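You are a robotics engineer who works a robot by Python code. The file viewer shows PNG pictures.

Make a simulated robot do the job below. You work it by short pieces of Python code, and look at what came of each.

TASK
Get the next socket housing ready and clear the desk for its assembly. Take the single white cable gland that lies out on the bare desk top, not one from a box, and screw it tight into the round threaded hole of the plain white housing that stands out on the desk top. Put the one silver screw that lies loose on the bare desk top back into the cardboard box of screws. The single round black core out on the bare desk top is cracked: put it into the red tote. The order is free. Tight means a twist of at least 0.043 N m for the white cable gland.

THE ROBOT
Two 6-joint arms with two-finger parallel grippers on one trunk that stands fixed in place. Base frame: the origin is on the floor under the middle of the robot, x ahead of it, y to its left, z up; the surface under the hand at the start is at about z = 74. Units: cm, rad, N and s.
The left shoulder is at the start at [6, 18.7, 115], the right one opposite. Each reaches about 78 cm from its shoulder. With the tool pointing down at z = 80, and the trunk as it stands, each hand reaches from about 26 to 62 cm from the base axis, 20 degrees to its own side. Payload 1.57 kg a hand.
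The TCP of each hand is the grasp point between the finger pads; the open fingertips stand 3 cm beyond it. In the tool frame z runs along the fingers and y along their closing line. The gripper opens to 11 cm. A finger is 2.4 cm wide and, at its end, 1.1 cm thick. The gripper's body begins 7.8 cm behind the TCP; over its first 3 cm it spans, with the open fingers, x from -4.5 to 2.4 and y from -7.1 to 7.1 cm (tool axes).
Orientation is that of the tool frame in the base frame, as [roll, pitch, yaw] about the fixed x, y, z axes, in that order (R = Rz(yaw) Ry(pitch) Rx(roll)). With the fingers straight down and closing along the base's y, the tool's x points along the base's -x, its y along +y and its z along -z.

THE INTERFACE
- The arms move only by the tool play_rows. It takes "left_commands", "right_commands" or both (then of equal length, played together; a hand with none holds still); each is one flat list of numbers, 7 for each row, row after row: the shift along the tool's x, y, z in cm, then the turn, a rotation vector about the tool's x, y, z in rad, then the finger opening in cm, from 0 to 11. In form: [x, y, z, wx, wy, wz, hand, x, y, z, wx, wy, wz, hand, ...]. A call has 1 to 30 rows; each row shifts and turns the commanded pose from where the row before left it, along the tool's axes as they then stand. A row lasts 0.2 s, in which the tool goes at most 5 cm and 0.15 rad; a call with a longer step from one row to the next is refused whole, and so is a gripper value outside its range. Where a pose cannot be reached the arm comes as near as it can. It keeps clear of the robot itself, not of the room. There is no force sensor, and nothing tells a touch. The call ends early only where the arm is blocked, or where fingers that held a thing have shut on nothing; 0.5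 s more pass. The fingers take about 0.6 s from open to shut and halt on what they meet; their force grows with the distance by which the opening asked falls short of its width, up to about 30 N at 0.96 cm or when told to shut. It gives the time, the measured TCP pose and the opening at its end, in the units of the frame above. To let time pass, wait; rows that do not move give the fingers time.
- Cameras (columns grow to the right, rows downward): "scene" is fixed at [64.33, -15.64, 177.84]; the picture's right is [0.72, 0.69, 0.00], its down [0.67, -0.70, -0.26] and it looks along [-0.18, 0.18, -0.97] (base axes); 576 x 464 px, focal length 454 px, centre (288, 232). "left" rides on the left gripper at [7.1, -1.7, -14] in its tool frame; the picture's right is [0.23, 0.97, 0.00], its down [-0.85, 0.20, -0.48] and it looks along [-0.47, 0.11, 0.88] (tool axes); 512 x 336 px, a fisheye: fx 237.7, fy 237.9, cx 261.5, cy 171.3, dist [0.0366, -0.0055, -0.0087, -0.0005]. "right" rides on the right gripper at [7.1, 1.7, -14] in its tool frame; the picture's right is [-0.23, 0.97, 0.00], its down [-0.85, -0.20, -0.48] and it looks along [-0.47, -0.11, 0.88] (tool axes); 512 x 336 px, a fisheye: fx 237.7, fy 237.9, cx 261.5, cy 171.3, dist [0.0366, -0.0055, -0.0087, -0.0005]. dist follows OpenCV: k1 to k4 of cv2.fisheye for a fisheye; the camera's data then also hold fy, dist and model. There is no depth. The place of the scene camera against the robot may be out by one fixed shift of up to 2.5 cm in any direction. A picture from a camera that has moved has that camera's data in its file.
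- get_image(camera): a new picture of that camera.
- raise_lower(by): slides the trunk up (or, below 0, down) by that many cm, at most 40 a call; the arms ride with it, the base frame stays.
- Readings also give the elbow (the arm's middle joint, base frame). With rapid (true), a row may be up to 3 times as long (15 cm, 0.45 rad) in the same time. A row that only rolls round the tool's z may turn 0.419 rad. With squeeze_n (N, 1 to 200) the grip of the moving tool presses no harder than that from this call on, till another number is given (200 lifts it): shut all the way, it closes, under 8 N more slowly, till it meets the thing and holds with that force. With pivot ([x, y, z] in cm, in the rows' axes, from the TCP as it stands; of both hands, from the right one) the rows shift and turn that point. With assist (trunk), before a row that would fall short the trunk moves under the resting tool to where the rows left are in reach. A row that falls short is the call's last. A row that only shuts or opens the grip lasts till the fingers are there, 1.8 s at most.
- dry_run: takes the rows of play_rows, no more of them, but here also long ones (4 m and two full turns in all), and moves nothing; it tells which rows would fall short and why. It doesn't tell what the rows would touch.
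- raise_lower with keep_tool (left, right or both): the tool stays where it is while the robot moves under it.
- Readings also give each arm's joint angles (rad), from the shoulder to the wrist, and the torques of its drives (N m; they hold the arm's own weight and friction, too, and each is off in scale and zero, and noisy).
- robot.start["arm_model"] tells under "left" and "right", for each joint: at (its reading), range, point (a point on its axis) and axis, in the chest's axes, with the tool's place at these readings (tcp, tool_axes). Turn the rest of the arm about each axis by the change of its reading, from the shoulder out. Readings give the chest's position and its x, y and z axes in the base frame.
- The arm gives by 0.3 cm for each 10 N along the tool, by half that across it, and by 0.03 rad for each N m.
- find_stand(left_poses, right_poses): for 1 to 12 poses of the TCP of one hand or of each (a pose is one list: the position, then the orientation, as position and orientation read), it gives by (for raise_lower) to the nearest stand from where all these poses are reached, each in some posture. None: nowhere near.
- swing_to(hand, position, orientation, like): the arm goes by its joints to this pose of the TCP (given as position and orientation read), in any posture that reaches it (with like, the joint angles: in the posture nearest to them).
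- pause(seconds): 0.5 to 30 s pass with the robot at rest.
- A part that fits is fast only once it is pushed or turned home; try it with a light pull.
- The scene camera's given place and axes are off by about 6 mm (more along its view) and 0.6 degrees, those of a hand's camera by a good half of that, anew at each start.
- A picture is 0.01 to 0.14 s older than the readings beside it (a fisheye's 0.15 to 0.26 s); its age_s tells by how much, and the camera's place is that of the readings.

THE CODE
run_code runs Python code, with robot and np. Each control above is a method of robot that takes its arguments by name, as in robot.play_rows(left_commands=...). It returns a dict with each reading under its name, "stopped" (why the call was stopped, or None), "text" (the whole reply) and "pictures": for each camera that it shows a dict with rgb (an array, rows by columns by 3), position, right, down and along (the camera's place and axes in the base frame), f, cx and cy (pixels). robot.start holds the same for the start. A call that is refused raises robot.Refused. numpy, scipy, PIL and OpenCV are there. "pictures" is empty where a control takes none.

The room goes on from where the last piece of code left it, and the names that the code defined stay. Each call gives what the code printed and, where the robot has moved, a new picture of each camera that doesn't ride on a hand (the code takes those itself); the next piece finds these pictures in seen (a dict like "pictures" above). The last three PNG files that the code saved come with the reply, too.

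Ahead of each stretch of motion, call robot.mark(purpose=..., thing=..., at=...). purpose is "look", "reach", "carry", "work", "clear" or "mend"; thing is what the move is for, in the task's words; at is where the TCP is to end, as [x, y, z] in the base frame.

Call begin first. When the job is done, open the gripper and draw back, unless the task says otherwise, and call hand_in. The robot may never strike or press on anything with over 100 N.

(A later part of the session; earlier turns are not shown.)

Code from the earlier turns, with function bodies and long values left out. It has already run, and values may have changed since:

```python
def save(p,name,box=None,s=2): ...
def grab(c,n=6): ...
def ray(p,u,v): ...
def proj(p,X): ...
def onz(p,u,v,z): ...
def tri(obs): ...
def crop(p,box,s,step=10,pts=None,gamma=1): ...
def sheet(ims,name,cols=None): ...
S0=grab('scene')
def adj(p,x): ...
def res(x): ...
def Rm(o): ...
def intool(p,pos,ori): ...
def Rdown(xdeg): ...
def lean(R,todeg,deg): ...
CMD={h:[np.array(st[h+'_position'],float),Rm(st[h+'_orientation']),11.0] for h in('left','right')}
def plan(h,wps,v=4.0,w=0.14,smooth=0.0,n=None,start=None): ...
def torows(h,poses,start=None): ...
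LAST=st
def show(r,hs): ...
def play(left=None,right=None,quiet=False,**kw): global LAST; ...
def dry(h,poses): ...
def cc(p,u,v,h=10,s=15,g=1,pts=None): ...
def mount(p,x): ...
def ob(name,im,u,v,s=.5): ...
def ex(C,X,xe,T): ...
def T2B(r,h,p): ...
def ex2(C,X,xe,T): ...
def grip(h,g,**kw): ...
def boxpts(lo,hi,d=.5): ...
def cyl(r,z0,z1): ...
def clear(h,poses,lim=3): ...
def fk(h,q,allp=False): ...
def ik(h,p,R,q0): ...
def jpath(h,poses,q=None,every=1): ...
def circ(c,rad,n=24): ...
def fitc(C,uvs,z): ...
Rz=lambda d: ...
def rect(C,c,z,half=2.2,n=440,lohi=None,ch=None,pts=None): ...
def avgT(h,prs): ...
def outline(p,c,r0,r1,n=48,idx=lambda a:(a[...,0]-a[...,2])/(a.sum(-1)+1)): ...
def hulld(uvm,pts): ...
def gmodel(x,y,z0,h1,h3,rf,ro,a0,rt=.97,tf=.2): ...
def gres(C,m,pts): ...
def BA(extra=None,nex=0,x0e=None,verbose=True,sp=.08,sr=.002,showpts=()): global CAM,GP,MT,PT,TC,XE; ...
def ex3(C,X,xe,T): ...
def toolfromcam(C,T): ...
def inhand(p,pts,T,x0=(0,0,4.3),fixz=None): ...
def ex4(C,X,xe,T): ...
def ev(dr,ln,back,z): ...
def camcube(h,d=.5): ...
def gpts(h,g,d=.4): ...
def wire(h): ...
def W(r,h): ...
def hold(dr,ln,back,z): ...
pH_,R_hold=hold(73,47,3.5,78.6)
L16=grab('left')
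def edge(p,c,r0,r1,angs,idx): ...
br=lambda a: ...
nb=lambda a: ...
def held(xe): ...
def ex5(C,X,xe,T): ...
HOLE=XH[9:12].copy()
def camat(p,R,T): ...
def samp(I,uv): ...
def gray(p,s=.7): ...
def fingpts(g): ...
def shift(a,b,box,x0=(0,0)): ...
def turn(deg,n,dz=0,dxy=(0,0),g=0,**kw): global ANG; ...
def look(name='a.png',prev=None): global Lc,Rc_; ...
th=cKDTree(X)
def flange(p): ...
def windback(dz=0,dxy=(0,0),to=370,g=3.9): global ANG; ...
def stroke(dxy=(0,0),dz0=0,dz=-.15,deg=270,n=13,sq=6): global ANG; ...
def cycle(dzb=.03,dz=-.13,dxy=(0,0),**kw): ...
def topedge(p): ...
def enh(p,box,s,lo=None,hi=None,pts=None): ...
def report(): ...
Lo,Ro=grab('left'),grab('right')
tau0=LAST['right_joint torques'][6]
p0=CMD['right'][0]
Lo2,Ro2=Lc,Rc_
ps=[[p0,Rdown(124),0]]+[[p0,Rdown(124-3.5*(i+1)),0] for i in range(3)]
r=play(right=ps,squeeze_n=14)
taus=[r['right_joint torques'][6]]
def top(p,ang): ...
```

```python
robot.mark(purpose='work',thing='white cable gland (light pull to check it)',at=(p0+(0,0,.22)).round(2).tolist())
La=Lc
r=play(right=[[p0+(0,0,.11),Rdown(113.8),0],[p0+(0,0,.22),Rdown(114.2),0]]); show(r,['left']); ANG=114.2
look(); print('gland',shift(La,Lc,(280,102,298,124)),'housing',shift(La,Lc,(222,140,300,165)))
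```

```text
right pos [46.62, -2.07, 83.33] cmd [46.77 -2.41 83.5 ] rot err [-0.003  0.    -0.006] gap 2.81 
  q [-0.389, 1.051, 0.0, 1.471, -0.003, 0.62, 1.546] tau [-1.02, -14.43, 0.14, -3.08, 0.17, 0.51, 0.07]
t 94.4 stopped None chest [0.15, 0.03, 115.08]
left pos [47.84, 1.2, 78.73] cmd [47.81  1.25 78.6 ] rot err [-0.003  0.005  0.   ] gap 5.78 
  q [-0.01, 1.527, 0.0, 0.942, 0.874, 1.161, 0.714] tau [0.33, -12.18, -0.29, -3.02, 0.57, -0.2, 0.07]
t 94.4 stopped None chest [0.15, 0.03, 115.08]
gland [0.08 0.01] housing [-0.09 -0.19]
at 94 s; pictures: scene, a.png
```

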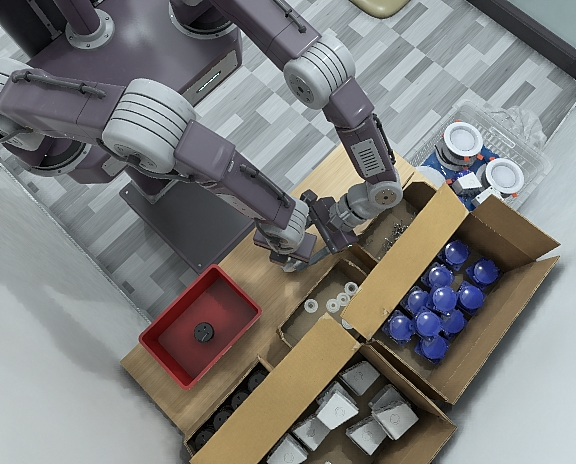

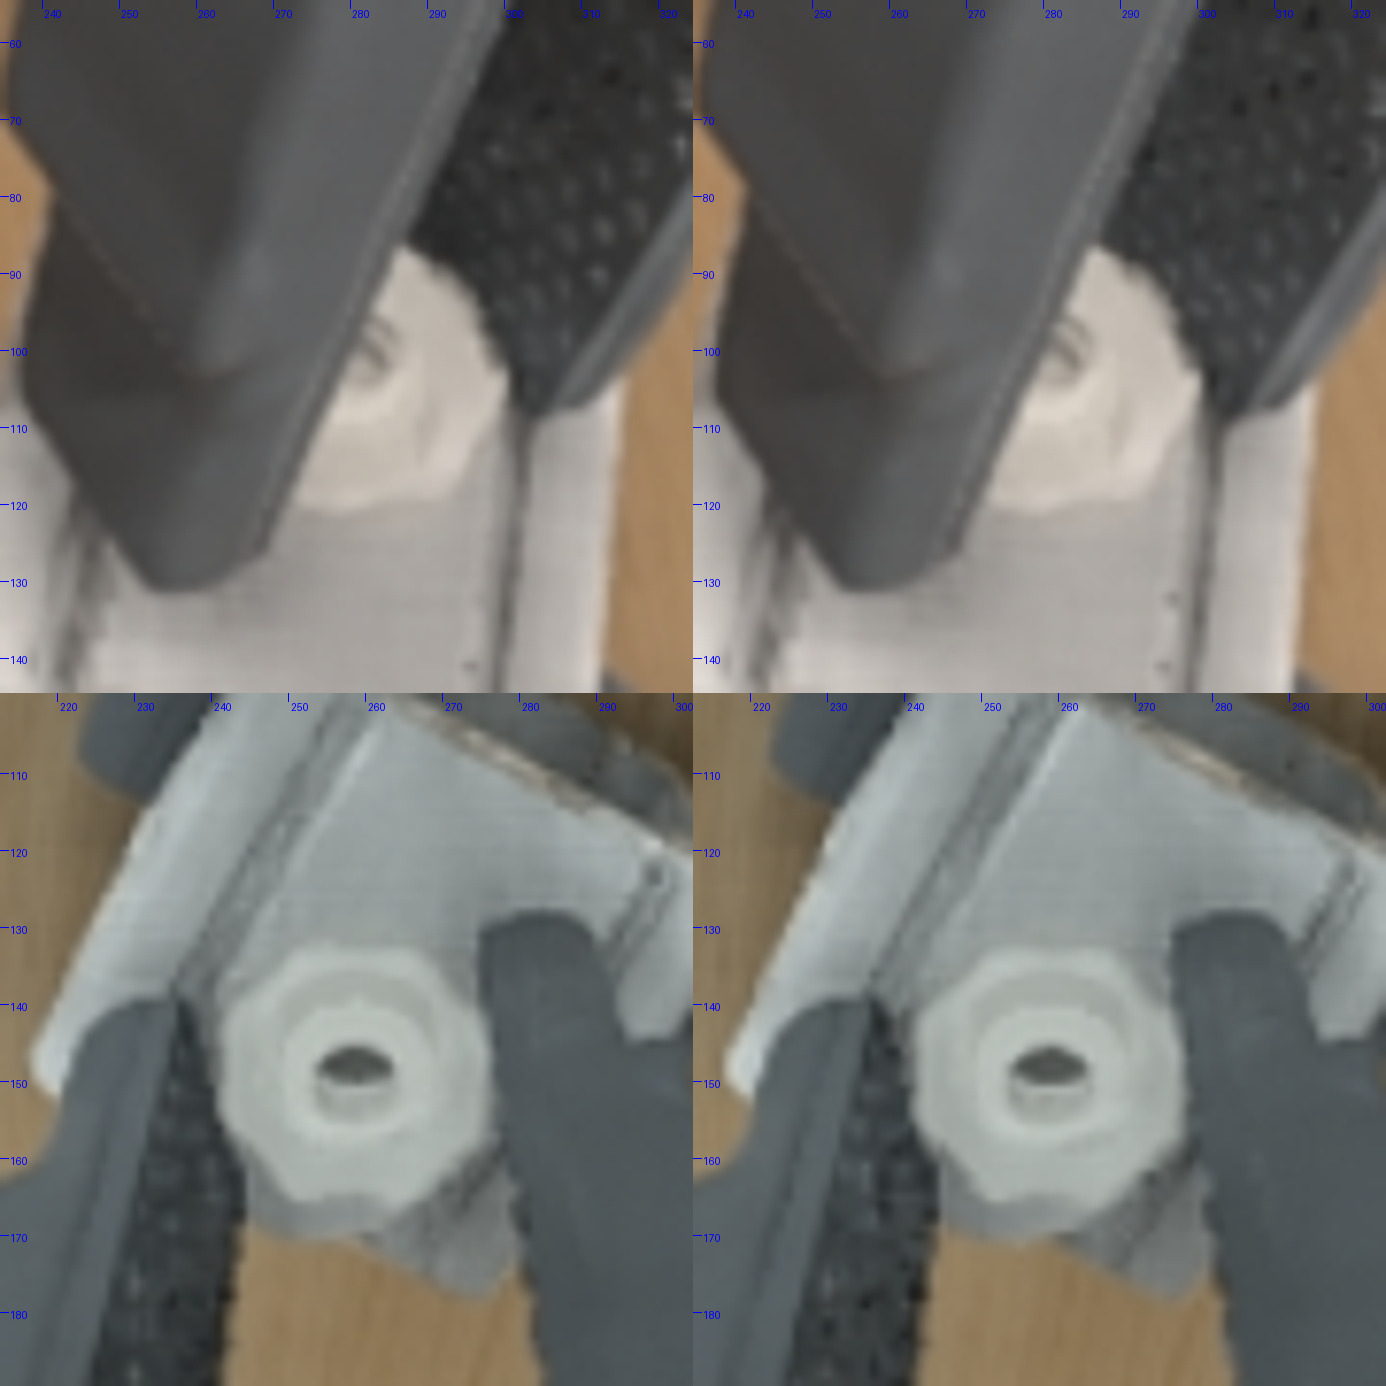

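```python
robot.mark(purpose='clear',thing='white cable gland',at=[43,-16,98])
s0=[CMD['right'][0],CMD['right'][1],3.9]
pJ=[s0]+plan('right',[(s0[0]+(0,0,4),Rdown(114.2),4.0),((45.8,-6,92.5),Rdown(120),7),((43,-16,98),Rdown(140),11)],start=s0,v=3.5,smooth=.7)
print(len(pJ),clear('right',pJ),[float(th.query(gpts('right',g)@R.T+p)[0].min().round(1)) for p,R,g in pJ])
r=play(right=pJ); show(r,['left'])
L30=grab('left'); R30=grab('right')
sheet([crop(L16,(205,60,335,190),5.5),crop(L30,(205,60,335,190),5.5)],'a.png'); save(R30,'b.png',None,2)
```

```text
9 {} [1.5, 2.3, 3.7, 5.8, 7.8, 9.8, 12.1, 14.4, 15.5]
right pos [42.68, -15.96, 97.75] cmd [ 43. -16.  98.] rot err [-0.001 -0.     0.001] gap 10.98 
  q [-0.075, 0.517, 0.0, 1.873, 0.0, 0.749, 0.773] tau [0.05, -10.01, -0.01, -3.27, 0.09, -0.03, 0.02]
t 96.9 stopped None chest [0.1, -0.01, 115.08]
left pos [47.88, 1.24, 78.68] cmd [47.81  1.25 78.6 ] rot err [-0.     0.008  0.001] gap 5.78 
  q [-0.012, 1.529, 0.0, 0.941, 0.874, 1.155, 0.717] tau [-0.27, -12.52, -0.27, -3.0, 0.54, 0.86, -0.01]
t 96.9 stopped None chest [0.1, -0.01, 115.08]
at 97 s; pictures: scene, a.png, b.png
```

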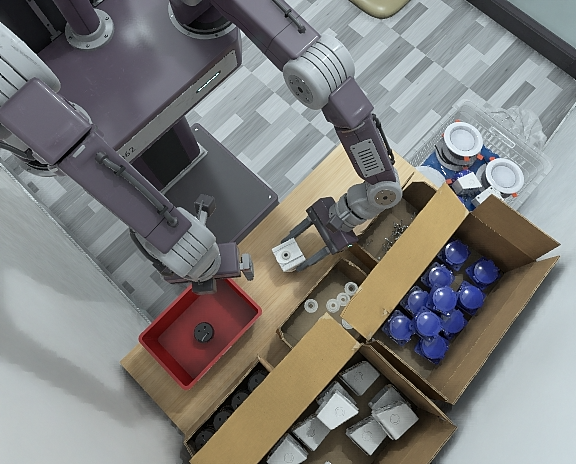

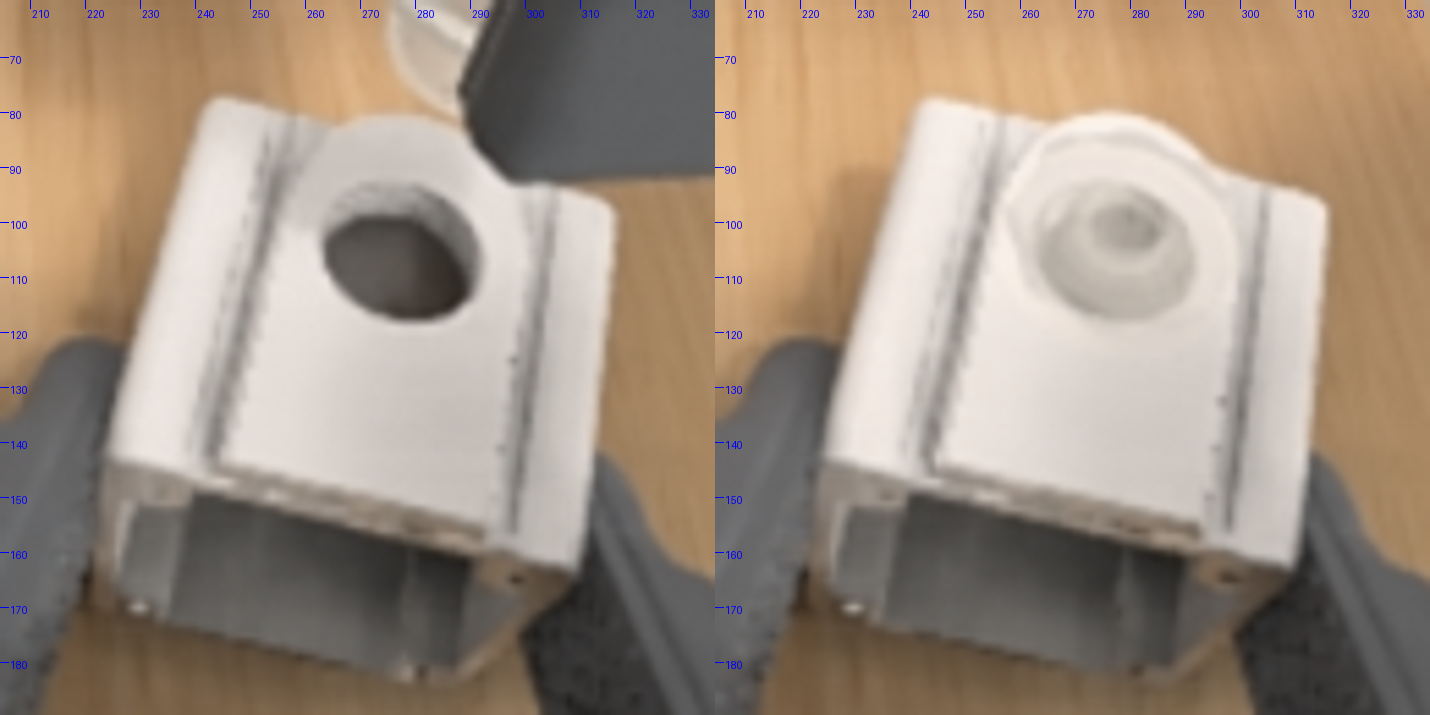

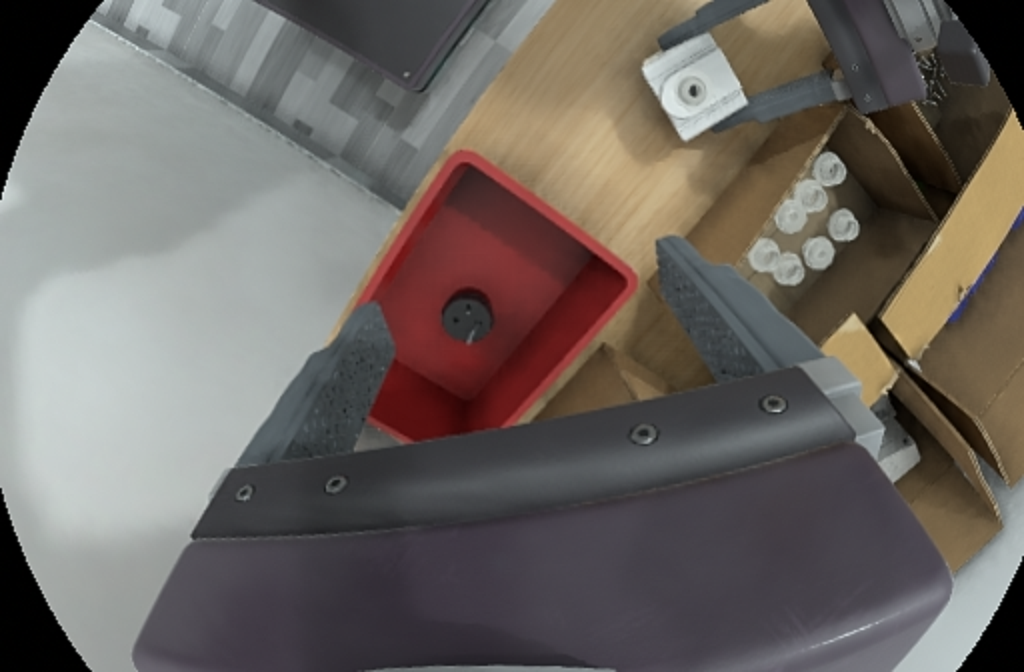

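```python
robot.mark(purpose='clear',thing='plain white housing',at=[44,18,95])
s0=[CMD['left'][0],CMD['left'][1],7.4]
pK=[s0]+plan('left',[(s0[0]-7*R_hold[:,2]+(0,0,1.5),R_hold,7.4),((44,18,95),lean(Rdown(250),73,35),11)],start=s0,v=3.3,smooth=.8)
print(len(pK),clear('left',pK))
r=play(left=pK)
S31=grab('scene'); L31=grab('left'); R31=grab('right')
sheet([crop(S0,(110,110,576,464),1.9,50),crop(S31,(110,110,576,464),1.9,50)],'a.png')
C31=mount(R31,MT['r']); C32=mount(L31,MT['l'])
sheet([cc(R31,*proj(C31,HOLE),35,8),cc(L31,*proj(C32,HOLE),35,8),cc(S31,288,255,25,11.2),cc(S31,390,235,35,8)],'b.png',2)
for n,b in dict(housing=(268,234,308,276),tote=(225,280,266,345),screwbox=(345,225,378,265),glandbox=(272,300,320,350),corebox=(200,360,265,430),flap=(420,175,480,230)).items(): print(n,shift(S0,S31,b))
```

```text
10 {'sboxN': (1.29, 0), 'sboxR': (1.26, 0), 'gbox': (0.98, 0), 'tab': (0.81, 0)}
left pos [44.04, 17.96, 95.04] cmd [44. 18. 95.] rot err [-0.004  0.003  0.003] gap 10.96 
  q [0.291, 0.876, 0.0, 1.503, 0.543, 1.19, 0.618] tau [-0.68, -10.56, -0.26, -3.32, 0.29, 0.84, 0.02]
t 99.7 stopped None chest [0.1, 0.02, 115.08]
housing [-0.4   0.02]
tote [0.   0.23]
screwbox [-0.18  0.05]
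glandbox [0. 0.]
corebox [-0.   -0.02]
flap [0.   0.01]
at 100 s; pictures: scene, a.png, b.png
```

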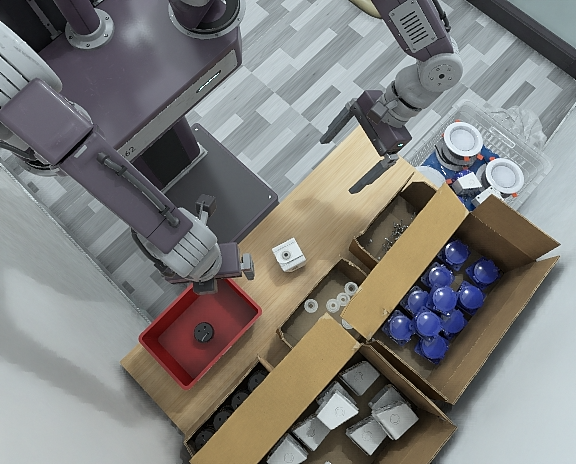

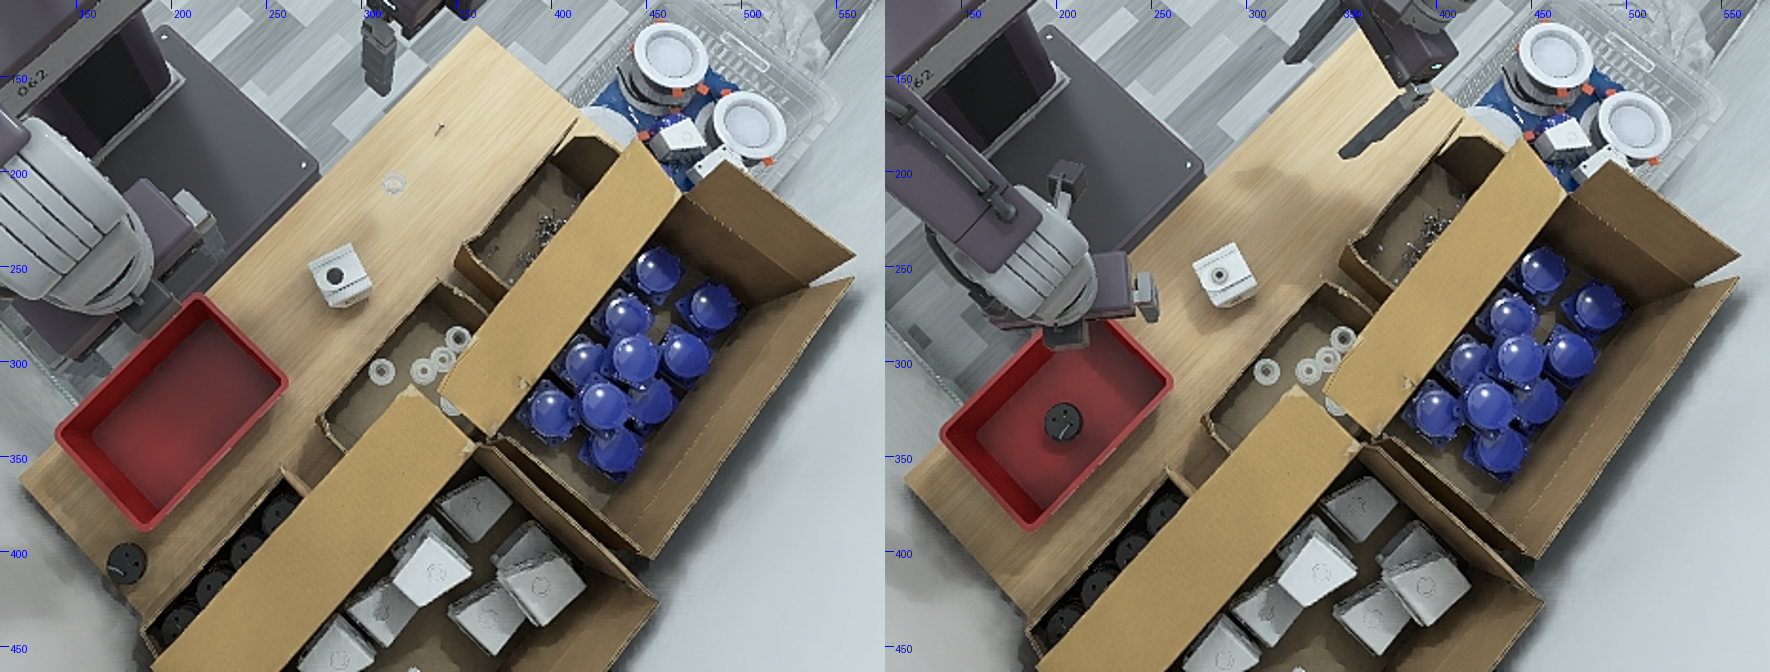

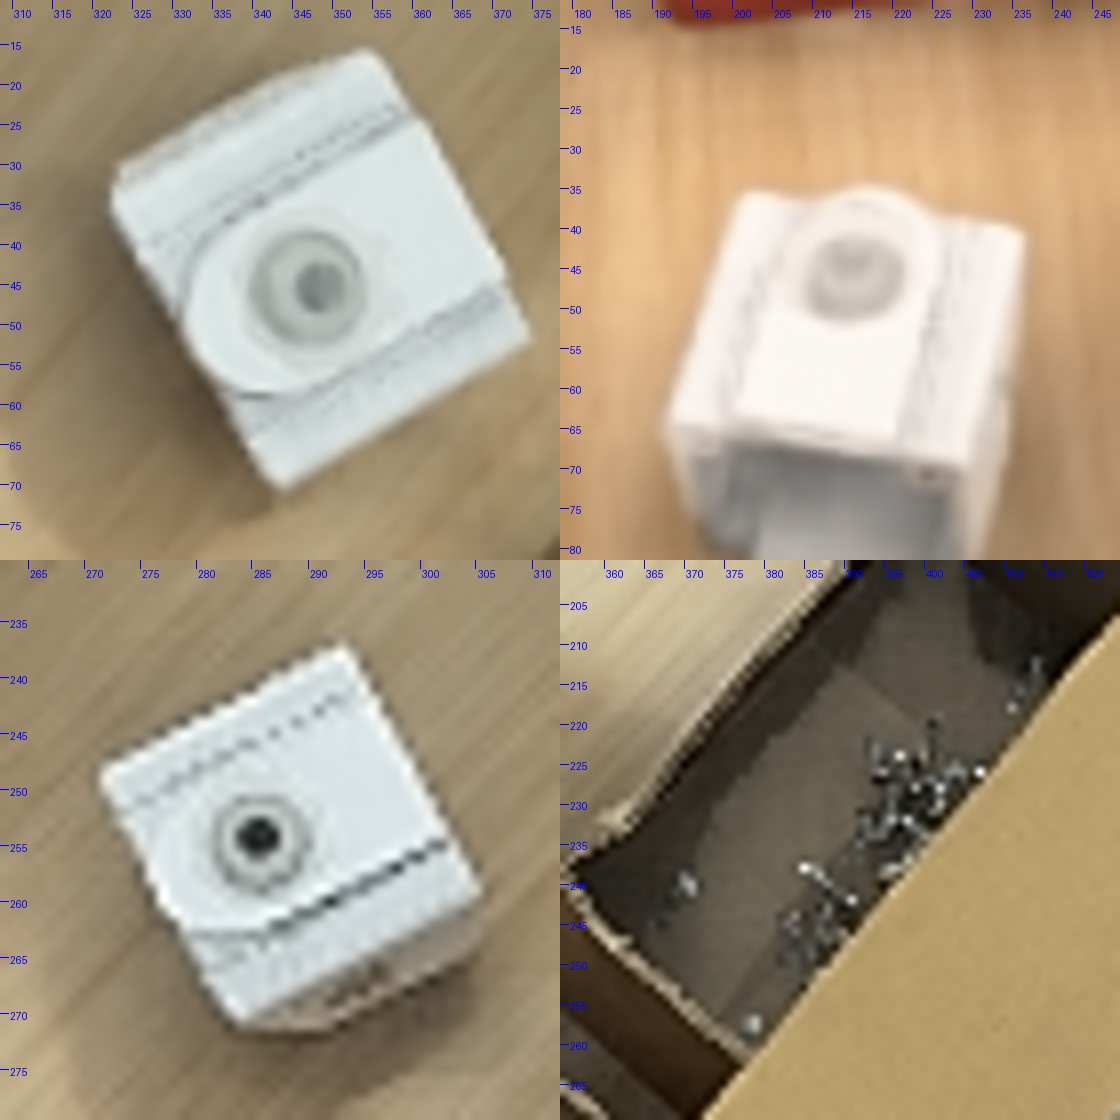

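Request:
hand_in()

```text
Handed in.
```

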